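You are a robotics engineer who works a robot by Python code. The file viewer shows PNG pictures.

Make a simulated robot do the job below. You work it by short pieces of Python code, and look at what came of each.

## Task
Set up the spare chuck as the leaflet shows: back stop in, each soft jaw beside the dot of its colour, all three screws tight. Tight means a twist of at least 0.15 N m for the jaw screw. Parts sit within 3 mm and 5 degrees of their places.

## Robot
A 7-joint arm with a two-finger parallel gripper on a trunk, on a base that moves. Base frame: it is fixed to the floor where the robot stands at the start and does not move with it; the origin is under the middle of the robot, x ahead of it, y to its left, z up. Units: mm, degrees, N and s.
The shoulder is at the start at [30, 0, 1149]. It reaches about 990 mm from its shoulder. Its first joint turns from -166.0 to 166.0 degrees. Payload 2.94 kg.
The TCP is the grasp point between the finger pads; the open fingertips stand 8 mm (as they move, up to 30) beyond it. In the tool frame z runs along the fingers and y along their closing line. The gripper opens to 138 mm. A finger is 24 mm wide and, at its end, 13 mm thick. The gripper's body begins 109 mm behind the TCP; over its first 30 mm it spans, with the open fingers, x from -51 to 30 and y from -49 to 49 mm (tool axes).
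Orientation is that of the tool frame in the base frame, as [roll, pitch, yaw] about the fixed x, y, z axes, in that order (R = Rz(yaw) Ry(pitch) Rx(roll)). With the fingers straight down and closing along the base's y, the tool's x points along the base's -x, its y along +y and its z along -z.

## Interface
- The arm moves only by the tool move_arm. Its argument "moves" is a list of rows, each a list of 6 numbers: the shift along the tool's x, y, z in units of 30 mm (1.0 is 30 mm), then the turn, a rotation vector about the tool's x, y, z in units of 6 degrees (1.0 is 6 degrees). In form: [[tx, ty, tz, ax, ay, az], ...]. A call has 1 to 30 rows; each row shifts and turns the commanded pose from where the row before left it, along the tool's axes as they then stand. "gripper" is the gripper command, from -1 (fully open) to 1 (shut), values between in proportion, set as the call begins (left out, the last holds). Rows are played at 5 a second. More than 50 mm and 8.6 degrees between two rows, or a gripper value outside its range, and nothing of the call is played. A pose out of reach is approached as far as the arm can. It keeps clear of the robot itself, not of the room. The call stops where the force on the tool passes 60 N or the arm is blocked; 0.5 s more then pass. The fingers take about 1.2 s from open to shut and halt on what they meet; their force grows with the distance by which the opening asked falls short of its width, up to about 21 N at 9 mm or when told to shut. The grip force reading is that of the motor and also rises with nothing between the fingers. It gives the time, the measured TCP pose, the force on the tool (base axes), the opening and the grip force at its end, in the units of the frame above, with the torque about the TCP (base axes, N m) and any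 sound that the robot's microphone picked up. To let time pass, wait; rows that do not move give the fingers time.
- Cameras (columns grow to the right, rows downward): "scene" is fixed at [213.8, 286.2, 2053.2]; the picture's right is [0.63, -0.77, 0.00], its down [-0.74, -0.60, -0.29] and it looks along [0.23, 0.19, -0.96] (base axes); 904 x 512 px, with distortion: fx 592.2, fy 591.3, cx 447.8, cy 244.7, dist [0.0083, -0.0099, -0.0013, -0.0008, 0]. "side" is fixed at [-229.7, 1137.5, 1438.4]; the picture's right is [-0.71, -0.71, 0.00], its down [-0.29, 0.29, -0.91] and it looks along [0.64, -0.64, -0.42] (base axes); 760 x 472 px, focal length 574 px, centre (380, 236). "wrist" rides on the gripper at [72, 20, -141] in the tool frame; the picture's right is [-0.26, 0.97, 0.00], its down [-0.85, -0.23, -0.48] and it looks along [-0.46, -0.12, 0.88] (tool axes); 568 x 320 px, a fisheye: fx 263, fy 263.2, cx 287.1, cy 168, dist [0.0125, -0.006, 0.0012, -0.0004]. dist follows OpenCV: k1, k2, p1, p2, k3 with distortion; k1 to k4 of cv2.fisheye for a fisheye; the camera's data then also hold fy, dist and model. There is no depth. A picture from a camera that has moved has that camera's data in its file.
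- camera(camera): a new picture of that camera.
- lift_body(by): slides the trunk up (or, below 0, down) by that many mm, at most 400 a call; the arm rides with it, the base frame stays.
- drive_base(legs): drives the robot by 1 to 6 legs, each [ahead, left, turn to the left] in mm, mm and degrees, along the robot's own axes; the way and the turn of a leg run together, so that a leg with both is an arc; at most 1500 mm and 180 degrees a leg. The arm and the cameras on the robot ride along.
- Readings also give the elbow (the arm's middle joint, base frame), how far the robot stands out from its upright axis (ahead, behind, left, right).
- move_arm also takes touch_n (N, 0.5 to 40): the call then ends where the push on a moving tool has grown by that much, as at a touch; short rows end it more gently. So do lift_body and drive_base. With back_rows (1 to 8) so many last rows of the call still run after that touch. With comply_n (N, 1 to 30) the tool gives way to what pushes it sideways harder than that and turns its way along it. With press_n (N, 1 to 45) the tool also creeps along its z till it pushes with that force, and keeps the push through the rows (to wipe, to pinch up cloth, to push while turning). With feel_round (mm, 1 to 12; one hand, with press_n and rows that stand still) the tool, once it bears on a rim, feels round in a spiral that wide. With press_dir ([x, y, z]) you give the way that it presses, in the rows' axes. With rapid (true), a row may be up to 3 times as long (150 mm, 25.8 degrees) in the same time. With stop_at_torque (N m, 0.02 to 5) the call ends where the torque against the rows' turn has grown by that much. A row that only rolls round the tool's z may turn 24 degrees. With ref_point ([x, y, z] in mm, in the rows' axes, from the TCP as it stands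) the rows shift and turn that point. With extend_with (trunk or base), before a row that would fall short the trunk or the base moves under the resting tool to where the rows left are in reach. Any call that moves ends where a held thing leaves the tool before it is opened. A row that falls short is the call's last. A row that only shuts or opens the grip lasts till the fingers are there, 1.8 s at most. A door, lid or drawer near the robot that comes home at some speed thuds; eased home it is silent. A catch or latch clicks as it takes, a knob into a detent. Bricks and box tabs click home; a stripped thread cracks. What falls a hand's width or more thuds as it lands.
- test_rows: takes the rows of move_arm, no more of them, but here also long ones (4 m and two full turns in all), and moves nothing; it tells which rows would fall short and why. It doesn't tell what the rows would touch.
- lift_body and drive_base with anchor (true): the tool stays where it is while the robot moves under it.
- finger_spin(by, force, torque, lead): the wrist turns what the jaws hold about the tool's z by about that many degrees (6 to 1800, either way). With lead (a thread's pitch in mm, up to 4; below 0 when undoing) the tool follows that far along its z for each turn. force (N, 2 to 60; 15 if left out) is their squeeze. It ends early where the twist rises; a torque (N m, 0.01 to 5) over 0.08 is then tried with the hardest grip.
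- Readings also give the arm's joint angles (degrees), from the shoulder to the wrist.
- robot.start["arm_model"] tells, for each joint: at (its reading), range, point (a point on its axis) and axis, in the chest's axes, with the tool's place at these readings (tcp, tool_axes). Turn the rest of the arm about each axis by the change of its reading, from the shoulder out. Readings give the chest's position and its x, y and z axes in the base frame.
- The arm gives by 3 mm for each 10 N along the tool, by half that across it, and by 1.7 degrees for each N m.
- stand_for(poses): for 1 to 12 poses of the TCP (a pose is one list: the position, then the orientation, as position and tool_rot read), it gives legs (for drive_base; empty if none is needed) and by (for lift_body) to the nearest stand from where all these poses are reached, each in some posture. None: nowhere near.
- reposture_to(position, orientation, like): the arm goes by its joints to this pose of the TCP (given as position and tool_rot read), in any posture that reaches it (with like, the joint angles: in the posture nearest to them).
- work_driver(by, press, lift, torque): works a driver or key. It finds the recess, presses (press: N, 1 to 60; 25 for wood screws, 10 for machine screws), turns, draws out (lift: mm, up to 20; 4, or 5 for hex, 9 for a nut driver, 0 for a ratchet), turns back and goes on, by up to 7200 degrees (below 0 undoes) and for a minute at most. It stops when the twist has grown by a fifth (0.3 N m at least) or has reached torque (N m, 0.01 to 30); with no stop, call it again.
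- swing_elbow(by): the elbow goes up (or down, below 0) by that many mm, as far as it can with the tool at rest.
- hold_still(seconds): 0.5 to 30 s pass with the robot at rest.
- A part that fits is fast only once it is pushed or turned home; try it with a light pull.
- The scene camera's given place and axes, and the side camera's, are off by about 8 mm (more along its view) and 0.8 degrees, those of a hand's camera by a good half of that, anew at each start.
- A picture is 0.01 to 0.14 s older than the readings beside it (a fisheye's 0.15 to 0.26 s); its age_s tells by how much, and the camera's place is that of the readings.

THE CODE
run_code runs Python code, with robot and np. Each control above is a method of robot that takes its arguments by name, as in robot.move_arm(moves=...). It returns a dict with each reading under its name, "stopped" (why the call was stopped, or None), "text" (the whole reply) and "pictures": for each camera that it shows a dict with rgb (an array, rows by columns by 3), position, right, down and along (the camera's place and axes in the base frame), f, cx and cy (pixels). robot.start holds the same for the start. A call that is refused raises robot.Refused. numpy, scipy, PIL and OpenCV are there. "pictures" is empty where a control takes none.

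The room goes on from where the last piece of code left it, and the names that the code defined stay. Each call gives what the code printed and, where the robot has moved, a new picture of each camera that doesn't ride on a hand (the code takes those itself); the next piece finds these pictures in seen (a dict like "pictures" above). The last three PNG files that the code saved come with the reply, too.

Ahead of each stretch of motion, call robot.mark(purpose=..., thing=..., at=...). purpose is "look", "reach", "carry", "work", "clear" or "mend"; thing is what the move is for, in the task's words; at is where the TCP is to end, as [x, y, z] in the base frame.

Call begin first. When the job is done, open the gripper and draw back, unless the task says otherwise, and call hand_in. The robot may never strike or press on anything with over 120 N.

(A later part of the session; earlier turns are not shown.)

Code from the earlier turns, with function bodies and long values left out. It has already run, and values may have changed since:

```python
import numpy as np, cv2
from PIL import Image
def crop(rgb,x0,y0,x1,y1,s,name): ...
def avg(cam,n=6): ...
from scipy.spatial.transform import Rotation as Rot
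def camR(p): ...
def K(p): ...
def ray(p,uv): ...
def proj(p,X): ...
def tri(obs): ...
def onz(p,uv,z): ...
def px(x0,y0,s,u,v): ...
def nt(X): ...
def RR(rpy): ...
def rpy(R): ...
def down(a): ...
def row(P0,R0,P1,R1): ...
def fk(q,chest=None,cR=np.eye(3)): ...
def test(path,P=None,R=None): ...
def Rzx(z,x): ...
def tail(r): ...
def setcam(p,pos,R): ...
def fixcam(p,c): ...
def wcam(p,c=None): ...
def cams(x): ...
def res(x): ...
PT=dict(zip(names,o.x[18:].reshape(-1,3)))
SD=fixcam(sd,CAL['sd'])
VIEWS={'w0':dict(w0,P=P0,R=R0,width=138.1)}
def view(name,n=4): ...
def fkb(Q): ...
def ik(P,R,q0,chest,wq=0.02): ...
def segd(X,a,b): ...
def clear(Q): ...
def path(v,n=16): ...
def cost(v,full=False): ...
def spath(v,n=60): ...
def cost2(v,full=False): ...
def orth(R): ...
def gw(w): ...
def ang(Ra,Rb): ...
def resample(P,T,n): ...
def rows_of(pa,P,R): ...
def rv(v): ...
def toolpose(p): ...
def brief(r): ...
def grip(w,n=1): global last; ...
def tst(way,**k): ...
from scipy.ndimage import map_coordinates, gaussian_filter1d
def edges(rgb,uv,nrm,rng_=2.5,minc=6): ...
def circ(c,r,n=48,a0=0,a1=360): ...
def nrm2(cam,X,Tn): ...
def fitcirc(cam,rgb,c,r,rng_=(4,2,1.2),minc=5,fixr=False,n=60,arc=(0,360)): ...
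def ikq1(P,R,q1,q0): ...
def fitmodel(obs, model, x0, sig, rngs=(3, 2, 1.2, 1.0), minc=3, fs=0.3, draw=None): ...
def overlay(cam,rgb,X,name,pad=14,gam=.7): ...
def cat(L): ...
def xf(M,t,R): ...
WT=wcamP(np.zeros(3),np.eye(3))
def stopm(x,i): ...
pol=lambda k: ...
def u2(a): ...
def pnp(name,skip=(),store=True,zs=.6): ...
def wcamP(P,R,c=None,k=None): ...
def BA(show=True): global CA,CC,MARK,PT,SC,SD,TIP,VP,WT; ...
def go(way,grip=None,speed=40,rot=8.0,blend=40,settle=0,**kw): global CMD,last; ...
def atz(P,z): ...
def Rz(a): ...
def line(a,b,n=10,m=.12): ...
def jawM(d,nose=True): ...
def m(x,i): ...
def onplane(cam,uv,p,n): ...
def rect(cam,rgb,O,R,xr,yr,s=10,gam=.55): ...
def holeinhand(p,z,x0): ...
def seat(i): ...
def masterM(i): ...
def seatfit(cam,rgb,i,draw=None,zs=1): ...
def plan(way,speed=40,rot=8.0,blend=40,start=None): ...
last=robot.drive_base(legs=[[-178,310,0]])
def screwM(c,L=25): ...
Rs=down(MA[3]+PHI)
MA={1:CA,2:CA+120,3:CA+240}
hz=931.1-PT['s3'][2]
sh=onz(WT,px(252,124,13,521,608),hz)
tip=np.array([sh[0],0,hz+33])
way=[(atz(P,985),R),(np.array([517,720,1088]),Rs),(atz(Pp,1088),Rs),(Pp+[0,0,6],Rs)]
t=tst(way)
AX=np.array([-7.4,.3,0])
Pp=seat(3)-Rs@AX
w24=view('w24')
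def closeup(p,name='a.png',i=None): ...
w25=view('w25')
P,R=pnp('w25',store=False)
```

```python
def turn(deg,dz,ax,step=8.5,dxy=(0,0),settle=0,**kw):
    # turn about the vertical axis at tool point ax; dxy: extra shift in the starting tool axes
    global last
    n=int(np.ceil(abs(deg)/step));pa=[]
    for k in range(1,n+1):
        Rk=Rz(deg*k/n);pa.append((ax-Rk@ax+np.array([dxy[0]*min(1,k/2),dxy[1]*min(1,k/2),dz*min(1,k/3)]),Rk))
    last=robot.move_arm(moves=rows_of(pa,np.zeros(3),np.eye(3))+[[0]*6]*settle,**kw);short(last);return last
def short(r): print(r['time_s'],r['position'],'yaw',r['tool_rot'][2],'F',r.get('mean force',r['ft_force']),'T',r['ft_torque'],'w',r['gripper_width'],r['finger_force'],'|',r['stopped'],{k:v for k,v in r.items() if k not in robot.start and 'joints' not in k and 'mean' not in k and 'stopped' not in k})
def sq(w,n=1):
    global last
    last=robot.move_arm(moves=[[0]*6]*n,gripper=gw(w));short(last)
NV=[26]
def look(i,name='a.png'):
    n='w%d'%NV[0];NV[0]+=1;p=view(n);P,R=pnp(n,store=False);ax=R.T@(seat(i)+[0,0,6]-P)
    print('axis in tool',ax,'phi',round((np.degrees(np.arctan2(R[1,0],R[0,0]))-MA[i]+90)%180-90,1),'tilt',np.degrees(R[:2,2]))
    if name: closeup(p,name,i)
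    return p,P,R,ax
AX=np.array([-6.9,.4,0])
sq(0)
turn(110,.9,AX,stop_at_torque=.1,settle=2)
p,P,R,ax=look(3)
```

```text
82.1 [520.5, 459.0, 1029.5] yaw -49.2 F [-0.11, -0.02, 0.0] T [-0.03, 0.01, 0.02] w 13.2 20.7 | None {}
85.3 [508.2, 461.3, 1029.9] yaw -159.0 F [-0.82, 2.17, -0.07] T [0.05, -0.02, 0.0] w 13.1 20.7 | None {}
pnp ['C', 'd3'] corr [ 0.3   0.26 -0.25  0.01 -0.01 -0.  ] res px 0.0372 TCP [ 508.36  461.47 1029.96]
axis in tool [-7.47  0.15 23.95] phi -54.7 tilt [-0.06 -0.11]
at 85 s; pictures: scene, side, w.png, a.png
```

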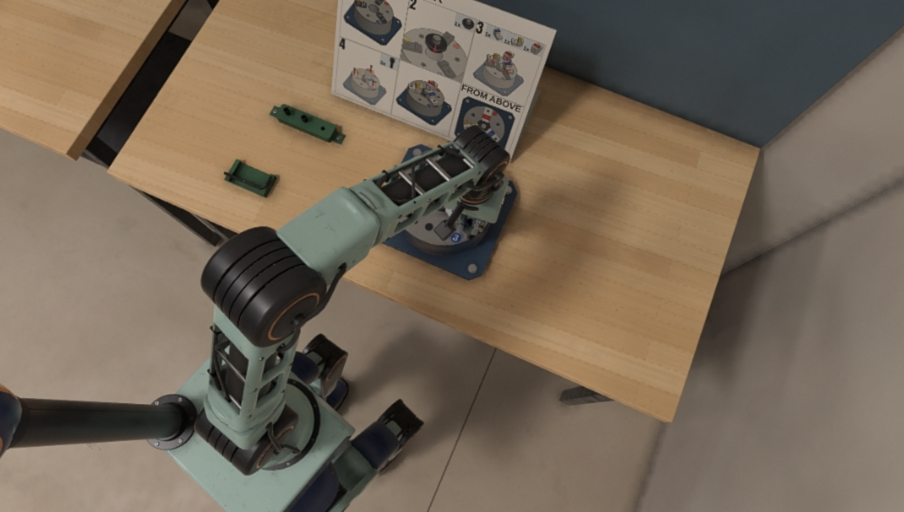

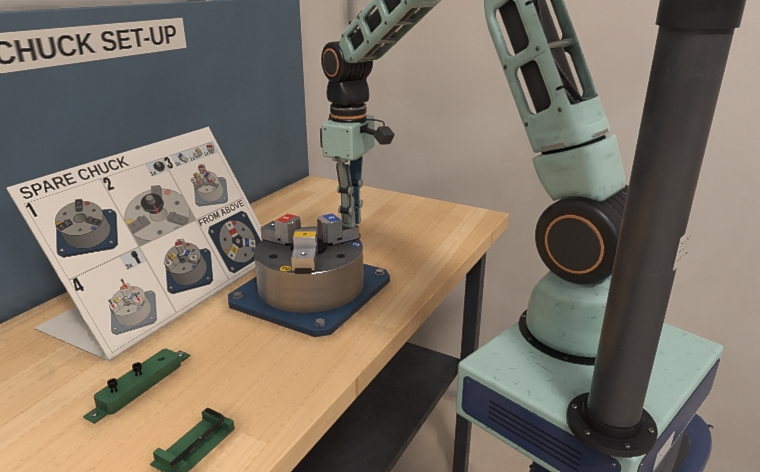

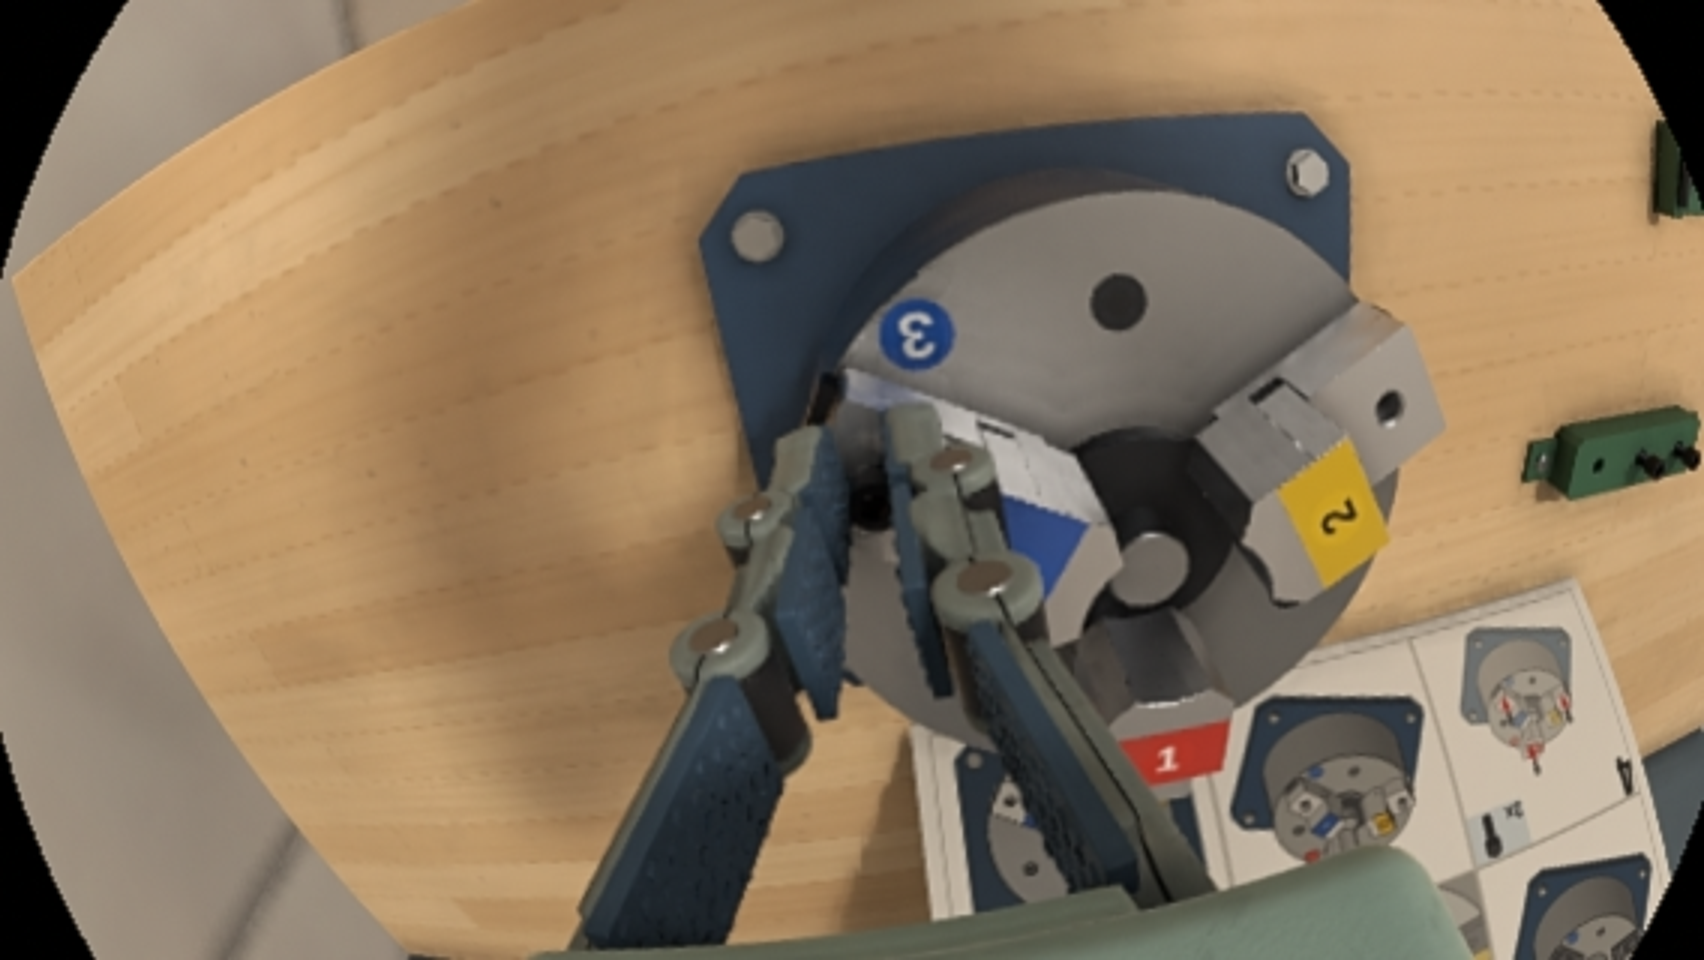

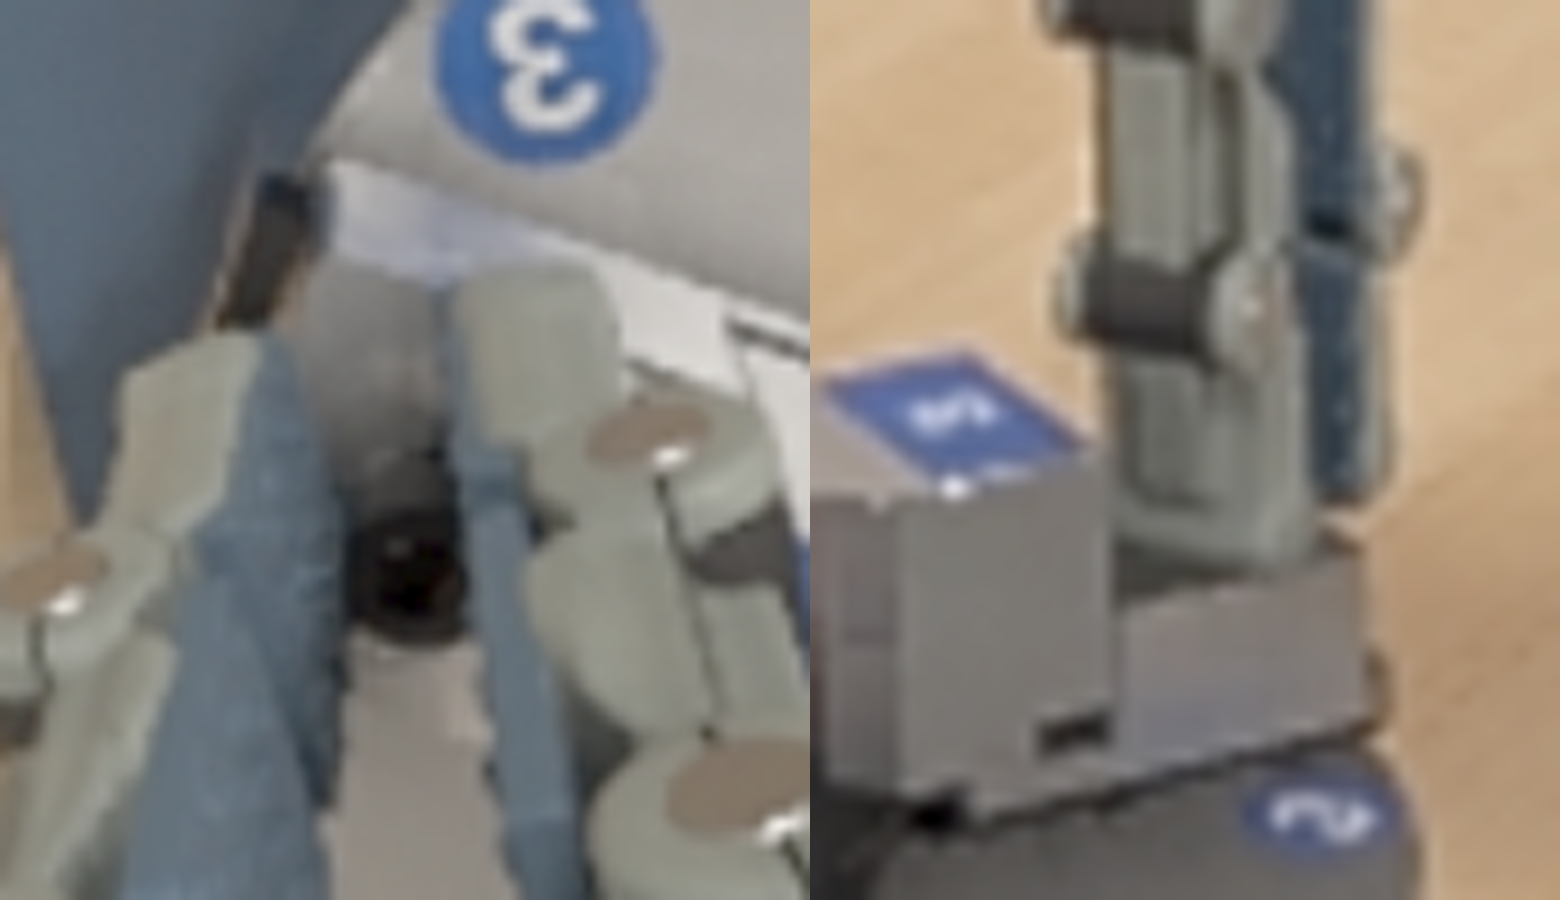

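```python
def turn(deg,dz,ax,step=8.5,dxy=(0,0),settle=0,pre=None,**kw):
    global last
    n=int(np.ceil(abs(deg)/step));pa=[]
    for k in range(1,n+1):
        Rk=Rz(deg*k/n);pa.append((ax-Rk@ax+np.array([dxy[0]*min(1,k/2),dxy[1]*min(1,k/2),dz*min(1,k/3)]),Rk))
    rows=rows_of(pa,np.zeros(3),np.eye(3))+[[0]*6]*settle
    if pre is not None: rows=[[0]*6]+rows;kw['gripper']=gw(pre)
    last=robot.move_arm(moves=rows,**kw);short(last);return last
def headtop(rgb,i):
    # height of the dark head's upper outline in the side camera
    zs=np.arange(2,26,.1);g=rgb.astype(float).mean(2);rt=np.array(SD['right'])
    pr=np.mean([map_coordinates(g,proj(SD,seat(i)+rt*o+np.outer(zs,[0,0,1])).T[::-1],order=1) for o in(-2,-1,0,1,2)],0)
    k=np.argmin(pr);mid=(pr[k]+pr[k:k+130].max())/2;j=k+np.argmax(pr[k:]>mid);return round(zs[j],1)
print(headtop(w24['side'],3),headtop(w25['side'],3))
AX=np.array([-7.2,.3,0])
turn(-110,-.9,AX,pre=16.5,settle=1,dxy=(-.2,0));p,P,R,ax=look(3,None);print('top',headtop(avg('side',3)['rgb'],3))
for k in range(2):
    turn(110,.9,AX,pre=0,stop_at_torque=.1)
    if last['stopped'] or np.linalg.norm(last['ft_force'])>8: break
    turn(-110,-.9,AX,pre=16.5,step=14,rapid=True);print('top',headtop(avg('side',3)['rgb'],3))
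    if last['stopped'] or np.linalg.norm(last['ft_force'])>4: break
p,P,R,ax=look(3)
```

```text
19.1 13.7
88.9 [521.8, 456.9, 1028.7] yaw -48.8 F [-0.1, -0.3, -0.4] T [0.01, -0.02, 0.0] w 16.8 0.0 | None {}
pnp ['B', 'd1'] corr [ 0.59  1.38  0.58  0.06 -0.01  0.06] res px 0.0756 TCP [ 522.13  458.07 1030.35]
axis in tool [-9.25  1.08 24.33] phi 55.4 tilt [ 0.06 -0.19]
top 13.2
92.3 [505.0, 462.4, 1029.7] yaw -158.9 F [-2.8, 0.4, 3.0] T [-0.03, 0.0, -0.01] w 12.8 20.9 | None {}
95.2 [521.2, 457.0, 1029.8] yaw -49.1 F [0.4, 0.1, -0.8] T [0.0, 0.04, 0.01] w 16.8 0.1 | None {}
top 13.1
98.6 [506.8, 461.4, 1030.9] yaw -159.2 F [-2.0, 0.8, 2.3] T [-0.02, -0.01, 0.05] w 13.2 20.6 | None {}
101.1 [519.2, 458.0, 1030.6] yaw -49.2 F [1.2, 0.7, -0.3] T [-0.03, 0.02, -0.01] w 16.4 0.1 | None {}
top 12.9
pnp ['B', 'd1'] corr [ 0.91 -0.54 -0.17 -0.04  0.02  0.1 ] res px 0.08399999999999999 TCP [ 520.28  457.32 1030.77]
axis in tool [-8.63 -0.76 24.74] phi 55.0 tilt [ 0.09 -0.24]
at 101 s; pictures: scene, side, w.png, a.png
```

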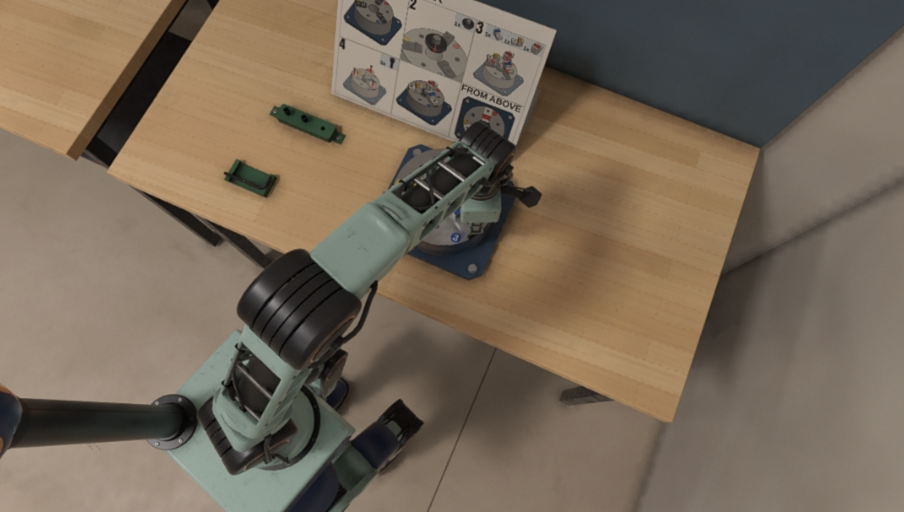

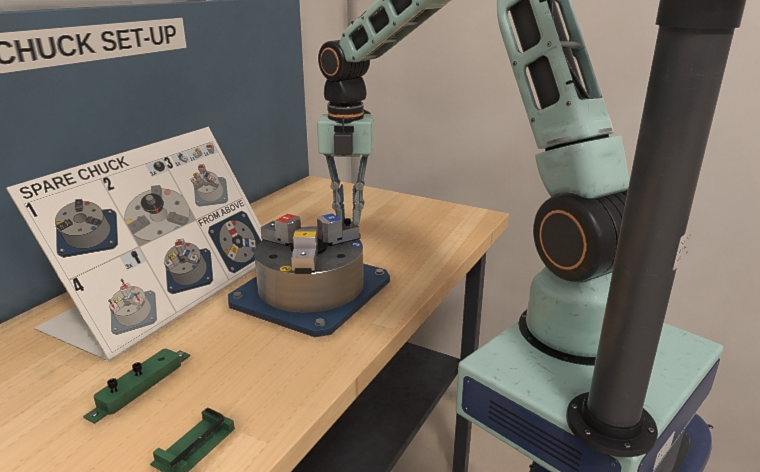

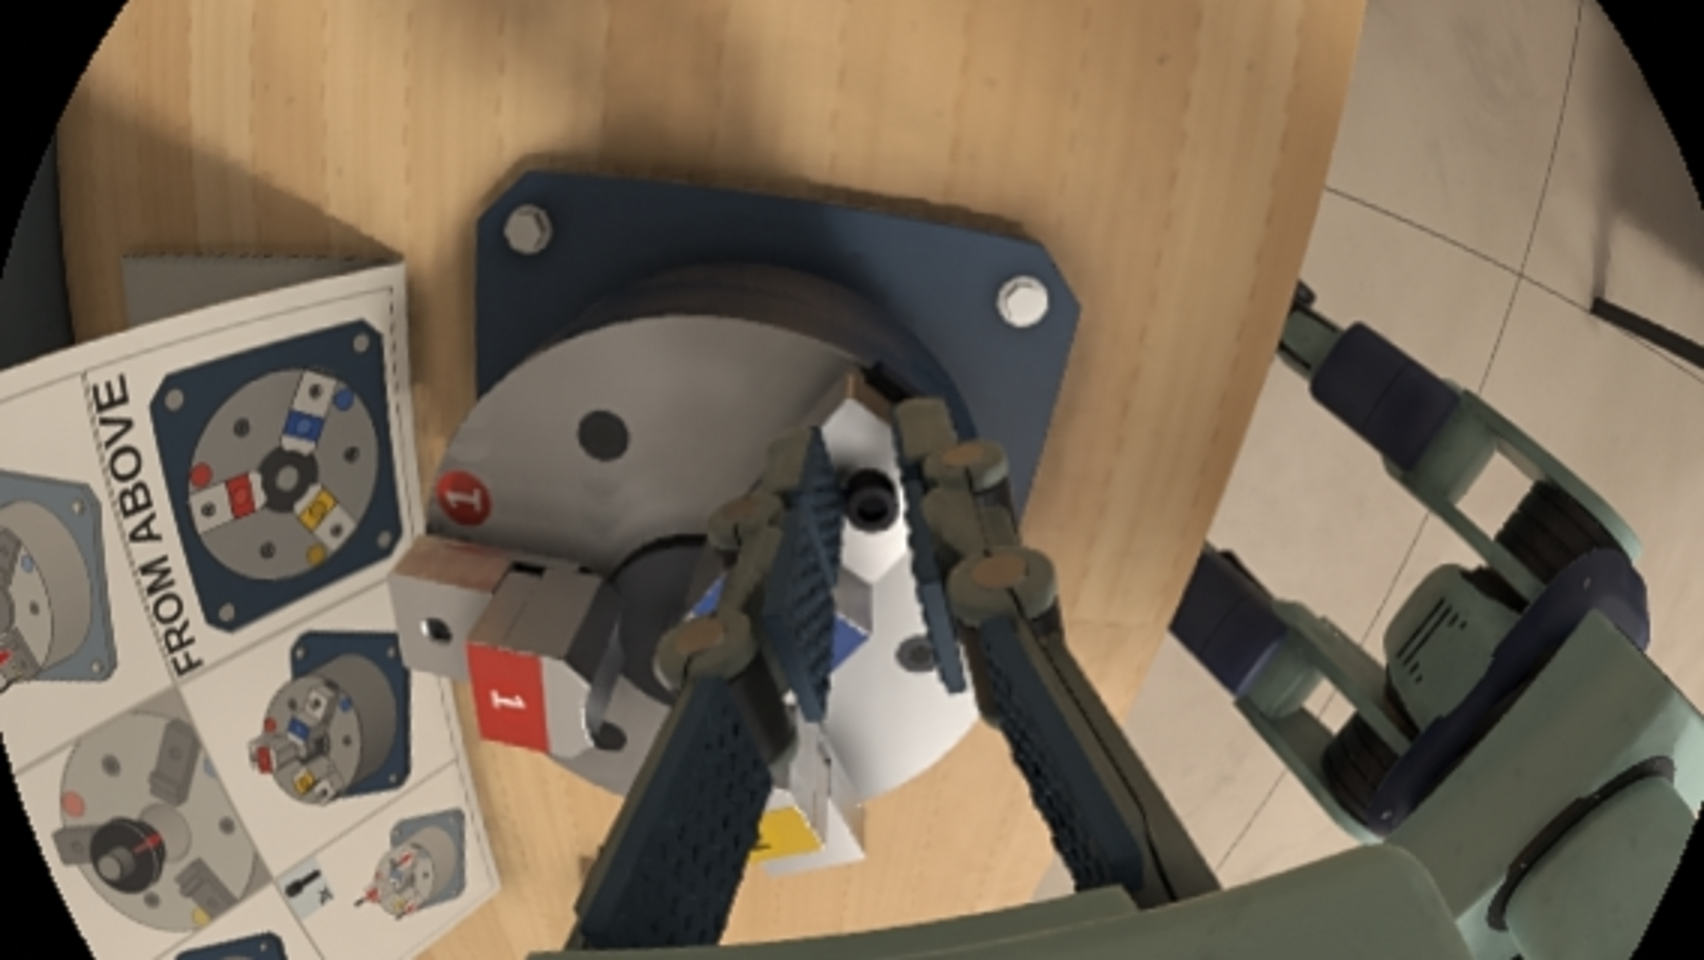

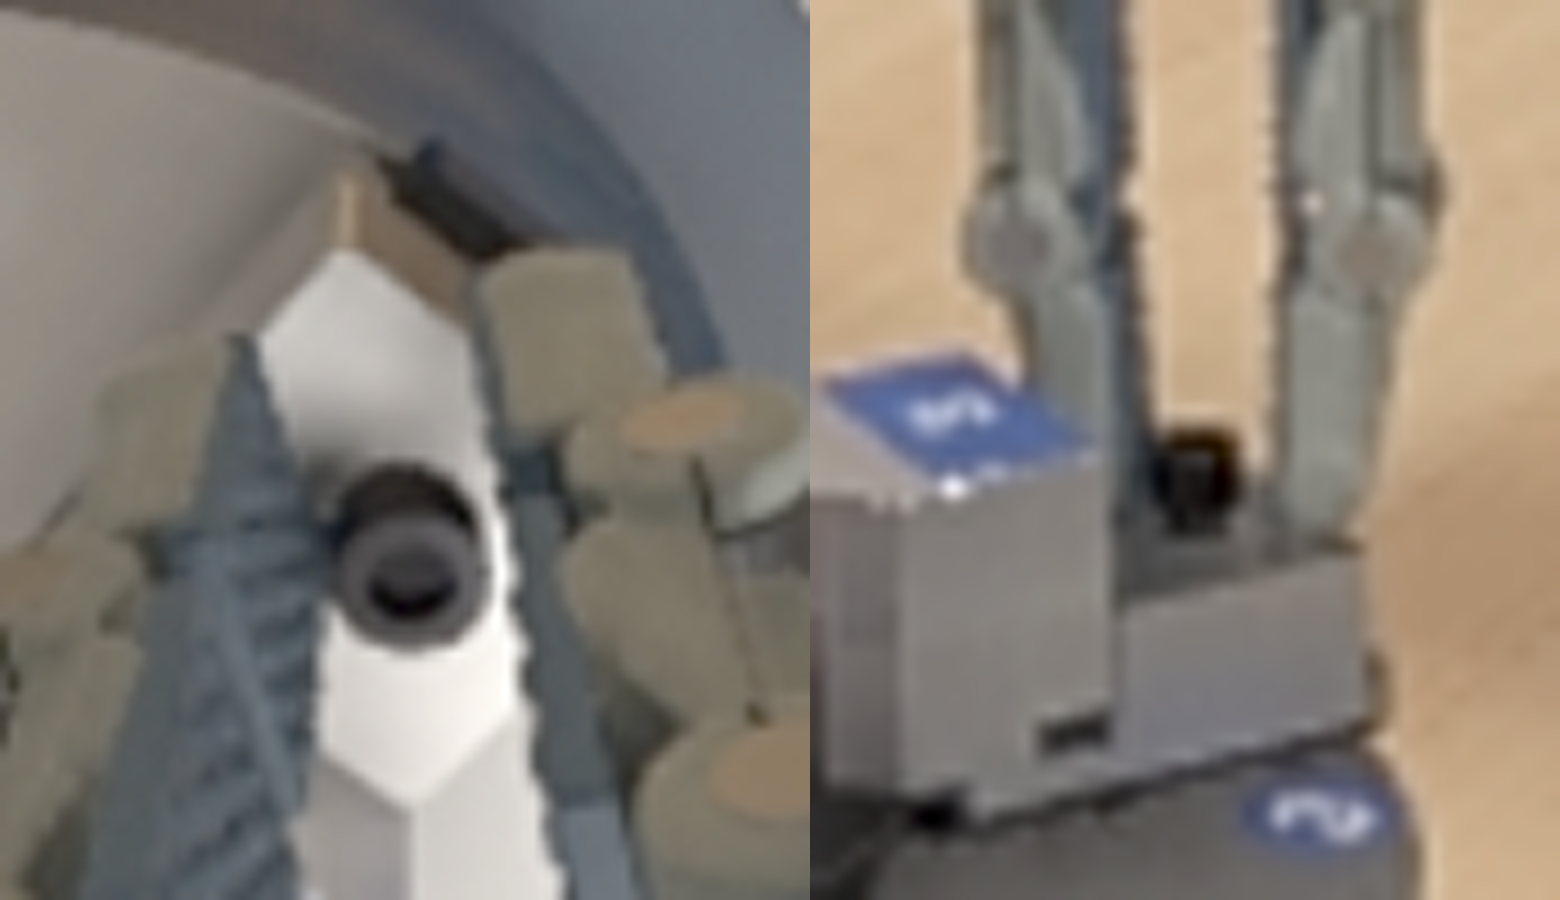

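```python
def turn(deg,dz,ax,step=8.5,dxy=(0,0),settle=0,pre=None,fix=None,**kw):
    global last
    n=int(np.ceil(abs(deg)/step));pa=[]
    for k in range(1,n+1):
        Rk=Rz(deg*k/n);pa.append((ax-Rk@ax+np.array([dxy[0]*min(1,k/2),dxy[1]*min(1,k/2),dz*min(1,k/3,)]),Rk))
    rows=rows_of(pa,np.zeros(3),np.eye(3))+[[0]*6]*settle
    if pre is not None: rows=[[0]*6]+rows;kw['gripper']=gw(pre)
    if fix is not None: rows=[list(np.array(fix)/30)+[0,0,0]]+rows
    last=robot.move_arm(moves=rows,**kw);short(last);return last
def twist(i,r=None):
    r=last if r is None else r
    F=np.array(r.get('mean force',r['ft_force']));return round(r['ft_torque'][2]+np.cross((np.array(r['position'])-seat(i))/1000,F)[2],3)
def phi(i): return (last['tool_rot'][2]-MA[i]+90)%180-90
def strokes(i,n,AX,zt=24.6):
    global p,P,R,ax
    for k in range(n):
        fix=.7*(ax-np.array([AX[0],AX[1],zt]));assert np.abs(fix).max()<2.5
        turn(phi(i)+55,.8,AX,pre=0,fix=fix if np.linalg.norm(fix)>.35 else None,stop_at_torque=.09);print('  twist',twist(i),'phi',round(phi(i),1))
        if last['stopped'] or np.linalg.norm(last['ft_force'])>10 or abs(twist(i))>.08: return
        turn(-110,-.8,AX,pre=16.5,step=14,rapid=True,settle=1);print('  top',headtop(avg('side',3)['rgb'],i))
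        p,P,R,ax=look(i,None)
        if last['stopped'] or np.linalg.norm(last['ft_force'])>4: return
strokes(3,5,AX)
p,P,R,ax=look(3)
```

```text
104.6 [507.9, 462.2, 1029.9] yaw -159.4 F [1.4, 0.2, 0.1] T [0.02, 0.02, -0.01] w 13.0 21.5 | None {}
  twist -0.009 phi -55.1
107.3 [518.9, 458.7, 1031.3] yaw -49.0 F [-0.7, -0.3, 0.8] T [0.0, -0.02, 0.01] w 16.0 0.1 | None {}
  top 12.4
pnp ['C', 'B', 'd1'] corr [ 0.48 -0.83 -0.32  0.    0.07 -0.13] res px 0.072 TCP [ 519.45  457.7  1031.2 ]
axis in tool [-7.76 -1.12 25.19] phi 55.4 tilt [ 0.14 -0.06]
110.6 [508.8, 462.5, 1028.5] yaw -159.8 F [2.7, -0.1, -0.3] T [0.0, -0.05, 0.0] w 12.5 21.4 | None {}
  twist 0.005 phi -55.5
113.0 [518.7, 458.9, 1029.0] yaw -49.3 F [0.3, -0.3, 0.3] T [-0.02, 0.0, -0.01] w 15.9 0.1 | None {}
  top 11.9
pnp ['B'] corr [ 3.6  -4.48 -0.72 -0.04  0.08  0.11] res px 0.0732 TCP [ 523.04  454.44 1028.51]
axis in tool [-12.66  -0.48  22.44] phi 54.8 tilt [ 0.2 -0.3]
Traceback (most recent call last):
  File "code55", line 24, in <module>
    strokes(3,5,AX)
    ~~~~~~~^^^^^^^^
  File "code55", line 18, in strokes
    fix=.7*(ax-np.array([AX[0],AX[1],zt]));assert np.abs(fix).max()<2.5
                                                  ^^^^^^^^^^^^^^^^^^^^^
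AssertionError
at 113 s; pictures: scene, side, w.png
```

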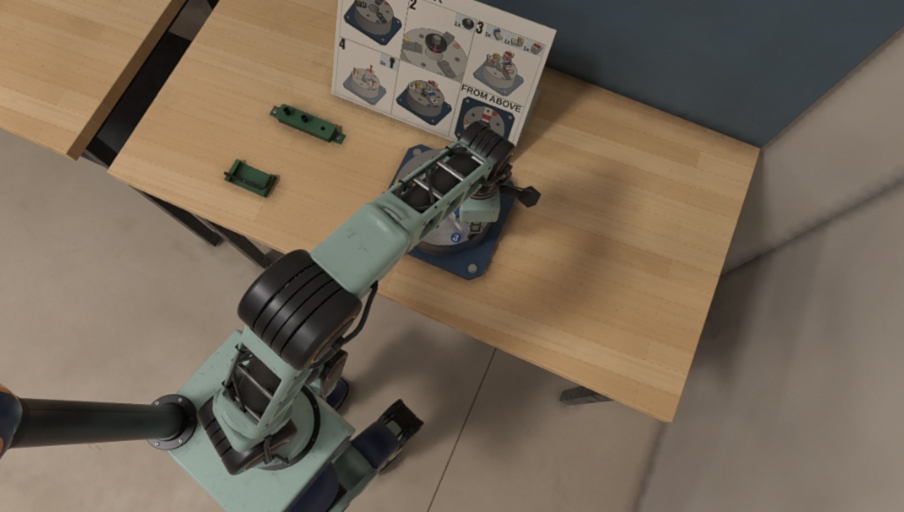

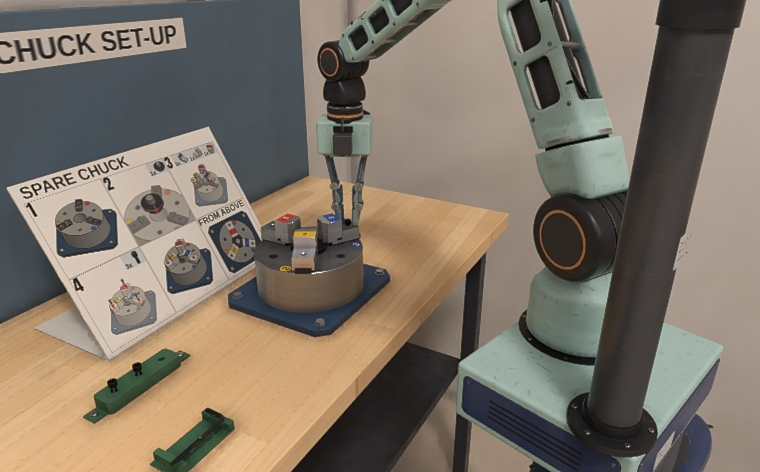

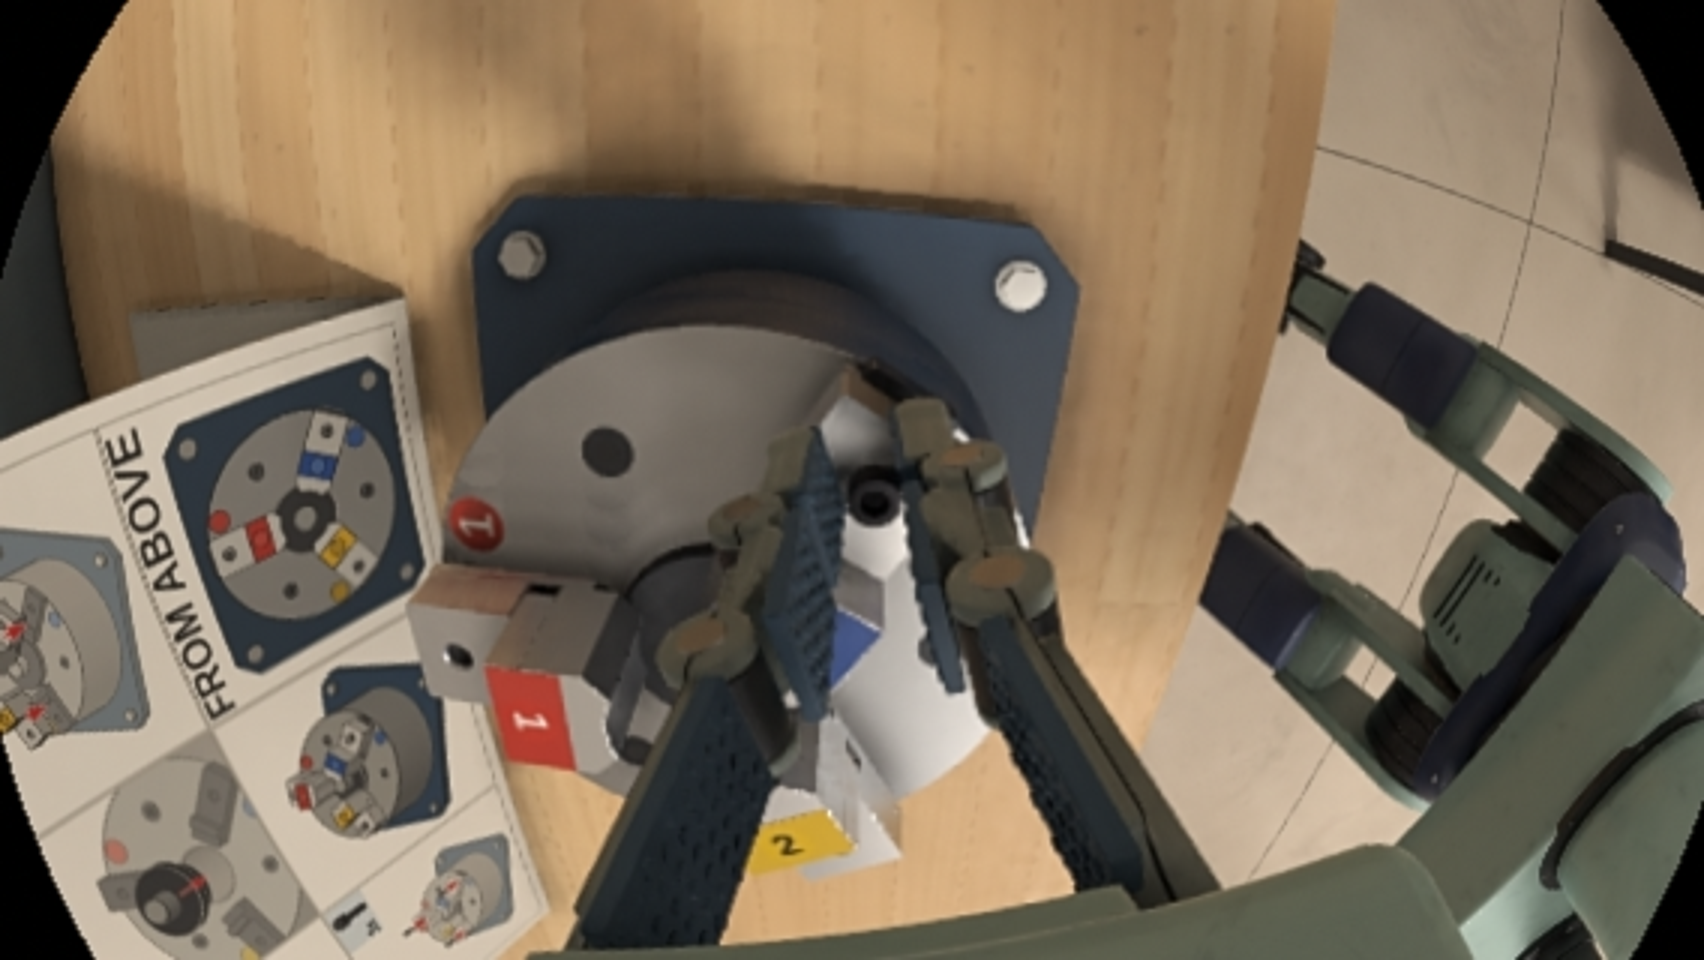

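```python
def axnow(i):
    c=robot.camera(camera='wrist')['pictures']['wrist'];c=dict(c,P=np.array(last['position']),R=RR(last['tool_rot']));P,R=toolpose(c)
    return R.T@(seat(i)+[0,0,6]-P-[.4,0,0])
def strokes(i,n,AX,zt=24.5):
    for k in range(n):
        ax=axnow(i);fix=.45*(ax-np.array([AX[0],AX[1],zt]));print('  ax',ax);assert np.abs(fix).max()<1.6
        turn(phi(i)+55,.8,AX,pre=0,fix=fix if np.linalg.norm(fix)>.45 else None,stop_at_torque=.09);print('  twist',twist(i),'phi',round(phi(i),1))
        if last['stopped'] or np.linalg.norm(last['ft_force'])>10 or abs(twist(i))>.08: return
        turn(-110,-.8,AX,pre=16.5,step=14,rapid=True);print('  top',headtop(avg('side',3)['rgb'],i))
        if last['stopped'] or np.linalg.norm(last['ft_force'])>4: return
strokes(3,5,AX)
closeup(view('tmp'),i=3)
```

```text
ax [-7.14  0.   23.2 ]
116.6 [508.2, 460.5, 1029.0] yaw -159.8 F [2.9, -0.6, 0.4] T [-0.01, -0.06, 0.01] w 13.4 21.0 | None {}
  twist 0.025 phi -55.5
119.3 [519.0, 459.7, 1031.3] yaw -49.0 F [-0.8, 0.6, -0.2] T [0.02, 0.01, -0.02] w 16.7 0.1 | None {}
  top 11.4
  ax [-6.97  0.21 24.04]
123.0 [508.8, 463.2, 1029.5] yaw -159.9 F [3.7, 0.7, 0.4] T [0.07, -0.1, 0.02] w 12.7 21.2 | None {}
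  twist 0.019 phi -55.6
126.1 [519.7, 460.4, 1030.0] yaw -49.2 F [0.4, 0.1, 0.5] T [-0.04, 0.02, -0.01] w 16.8 0.1 | None {}
  top 11.1
  ax [-6.82  0.48 23.38]
129.7 [509.4, 461.6, 1029.6] yaw -159.7 F [5.7, 1.6, 0.3] T [0.03, -0.13, -0.02] w 12.8 20.2 | None {}
  twist -0.014 phi -55.4
132.9 [518.7, 460.5, 1031.6] yaw -49.8 F [0.5, 0.8, -0.2] T [-0.01, 0.01, -0.01] w 15.9 0.0 | None {}
  top 11.0
  ax [-5.94  0.03 25.18]
136.9 [509.2, 463.1, 1029.8] yaw -159.3 F [5.7, 2.8, 0.4] T [0.09, -0.17, 0.02] w 13.1 20.3 | None {}
  twist 0.01 phi -55.0
140.4 [518.7, 459.4, 1031.1] yaw -48.9 F [-0.6, -0.5, 0.0] T [0.01, 0.01, 0.03] w 16.4 0.1 | None {}
  top 10.6
  ax [-6.46 -0.74 25.28]
144.1 [509.4, 462.7, 1029.9] yaw -159.5 F [4.7, 0.9, 2.3] T [0.02, -0.15, 0.02] w 12.4 20.6 | None {}
  twist 0.022 phi -55.2
147.1 [519.6, 457.9, 1030.1] yaw -49.4 F [-0.9, 0.4, 0.3] T [0.0, 0.02, -0.02] w 16.1 0.0 | None {}
  top 10.0
at 147 s; pictures: scene, side, w.png, a.png
```

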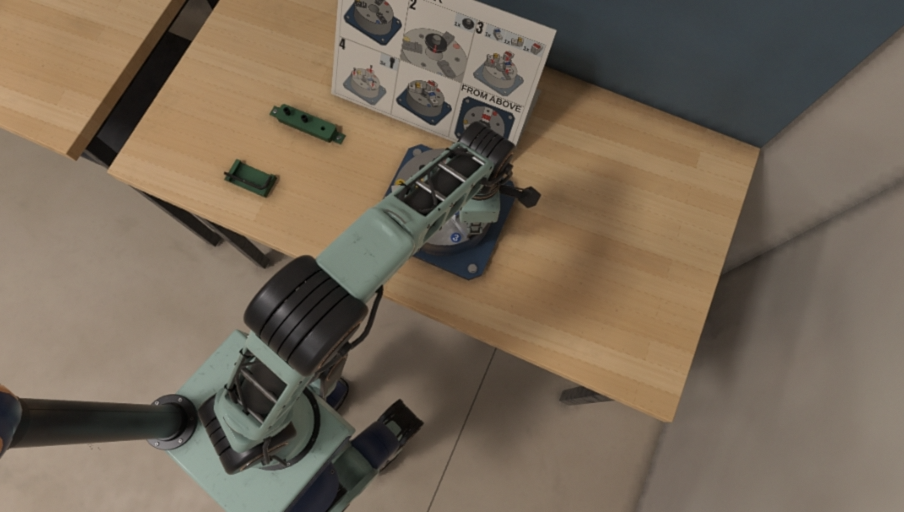

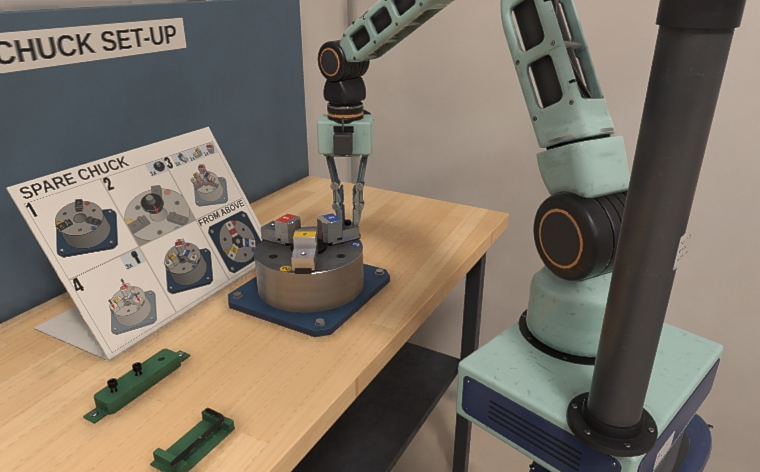

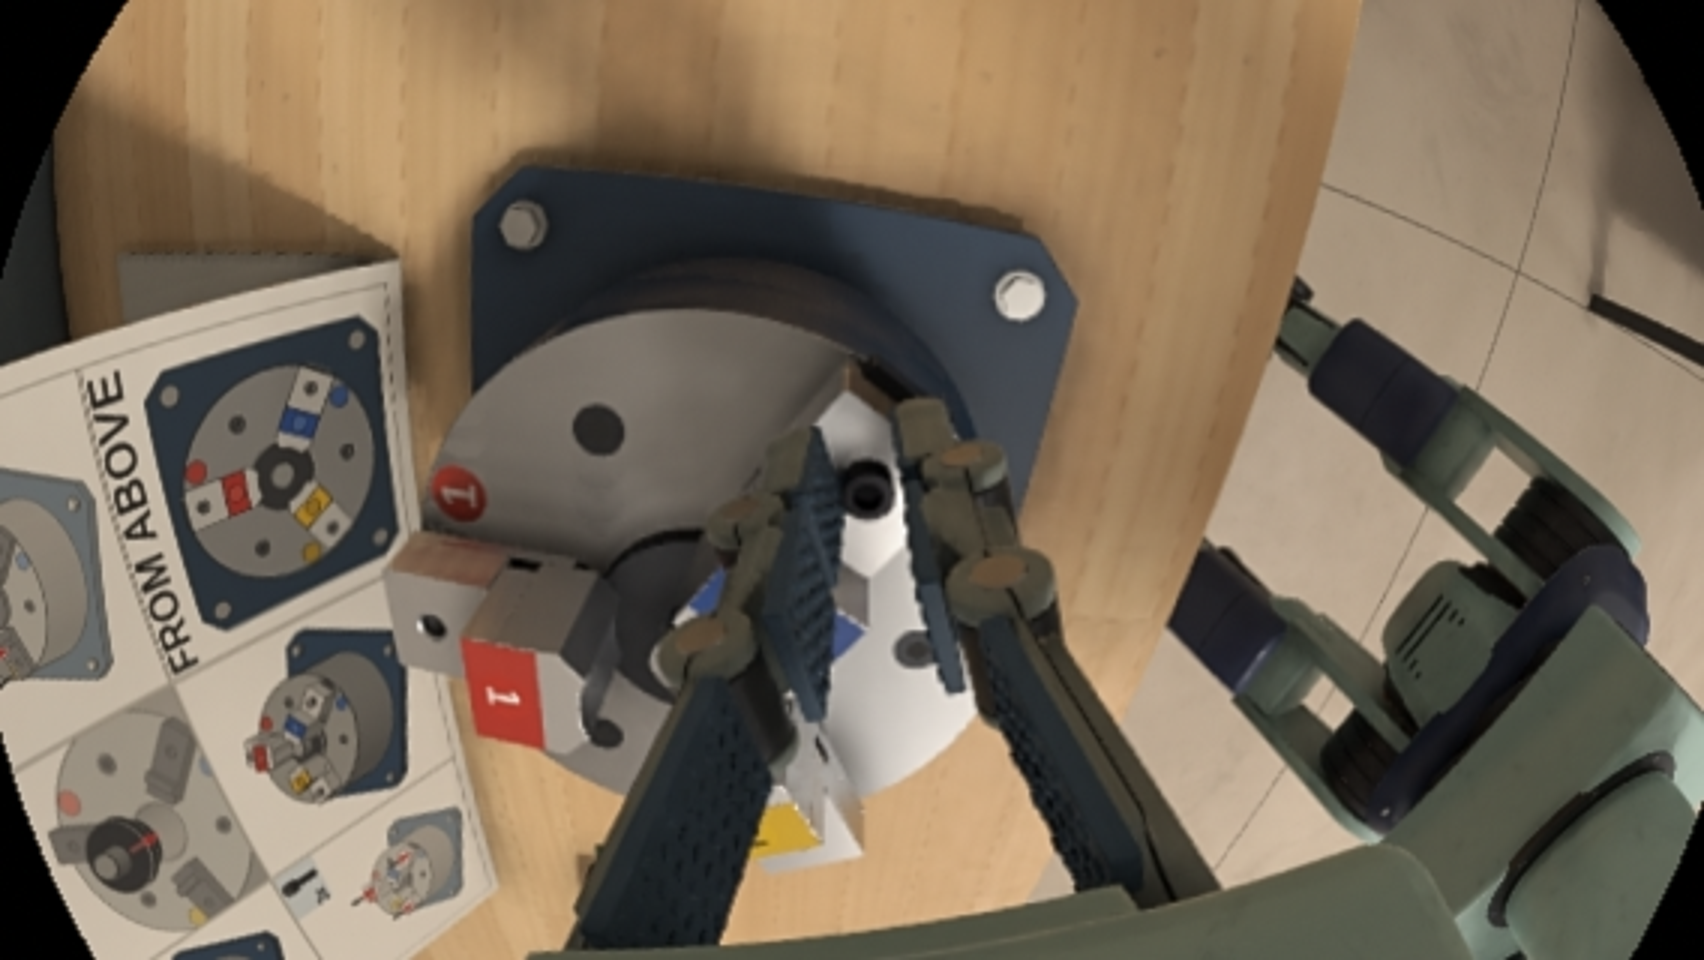

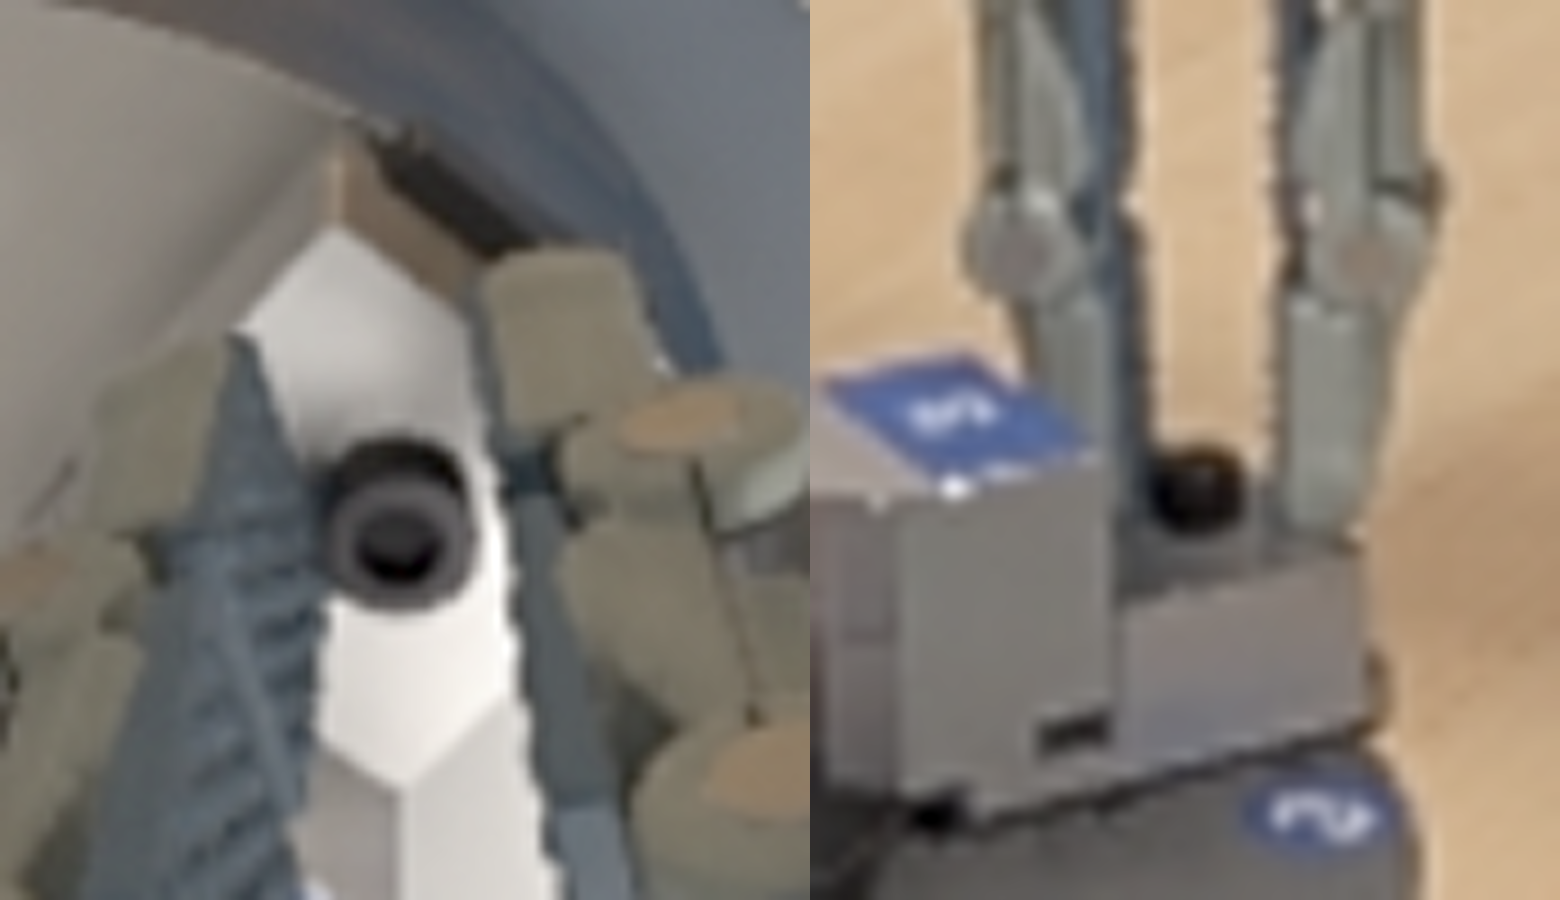

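```python
def headax(p,z):
    # head top centre in the tool frame, from the far half of its outline
    best=None
    for d in ([0,0],[1.5,0],[-1.5,0],[0,1],[0,-1]):
        f=fitcirc(WT,p['rgb'],[AX[0]+d[0],AX[1]+d[1],z],6.4,rng_=(2,1.5,1),minc=8,fixr=True,n=40,arc=(105,285))
        if best is None or f[2]>best[2]: best=f
    return best
print(onz(WT,px(245,105,9,400,540),22.1),headax(VIEWS['tmp'],22.1));P,R=pnp('tmp',store=False);print(R.T@(seat(3)+[0,0,8]-P))
h=headax(VIEWS['tmp'],P[2]-1008.2)[0]
AX=np.array([h[0],.25,0])
for k in range(3):
    turn(phi(3)+55,.5,AX,pre=0,fix=[0,h[1]-.25,.3] if k==0 else None,stop_at_torque=.09);print('  twist',twist(3),'phi',round(phi(3),1))
    if last['stopped'] or np.linalg.norm(last['ft_force'])>10 or abs(twist(3))>.08: break
    turn(-110,-.5,AX,pre=16.5,step=14,rapid=True);print('  top',headtop(avg('side',3)['rgb'],3))
```

```text
[-5.71 -0.9  22.1 ] (array([-6.12, -1.05, 22.1 ]), 6.4, 34, 0.09)
pnp ['C', 'B', 'd1'] corr [-0.36  0.78  0.34 -0.03 -0.04  0.04] res px 0.0348 TCP [ 518.63  459.05 1030.46]
[-6.19 -0.92 22.46]
150.5 [509.1, 462.2, 1029.4] yaw -159.5 F [-0.6, 1.4, 0.1] T [-0.04, 0.01, -0.01] w 13.4 20.8 | None {}
  twist -0.02 phi -55.2
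153.0 [519.5, 458.8, 1030.6] yaw -49.1 F [0.7, 0.2, 0.2] T [-0.02, -0.02, 0.01] w 17.0 0.0 | None {}
  top 9.6
156.4 [509.1, 461.3, 1028.2] yaw -159.7 F [-3.5, 3.9, 0.0] T [0.1, 0.1, 0.01] w 13.0 21.0 | None {}
  twist -0.024 phi -55.4
158.9 [519.8, 458.8, 1029.0] yaw -49.4 F [-0.4, -0.1, 0.7] T [0.03, -0.04, 0.01] w 16.7 0.0 | None {}
  top 9.1
162.6 [507.9, 461.3, 1029.5] yaw -159.8 F [-4.8, 2.6, 1.1] T [0.02, 0.14, 0.04] w 12.8 20.5 | None {}
  twist 0.007 phi -55.5
165.5 [520.0, 458.5, 1028.6] yaw -49.2 F [0.3, -0.1, -0.5] T [-0.02, 0.03, 0.0] w 16.8 0.1 | None {}
  top 9.0
at 166 s; pictures: scene, side
```

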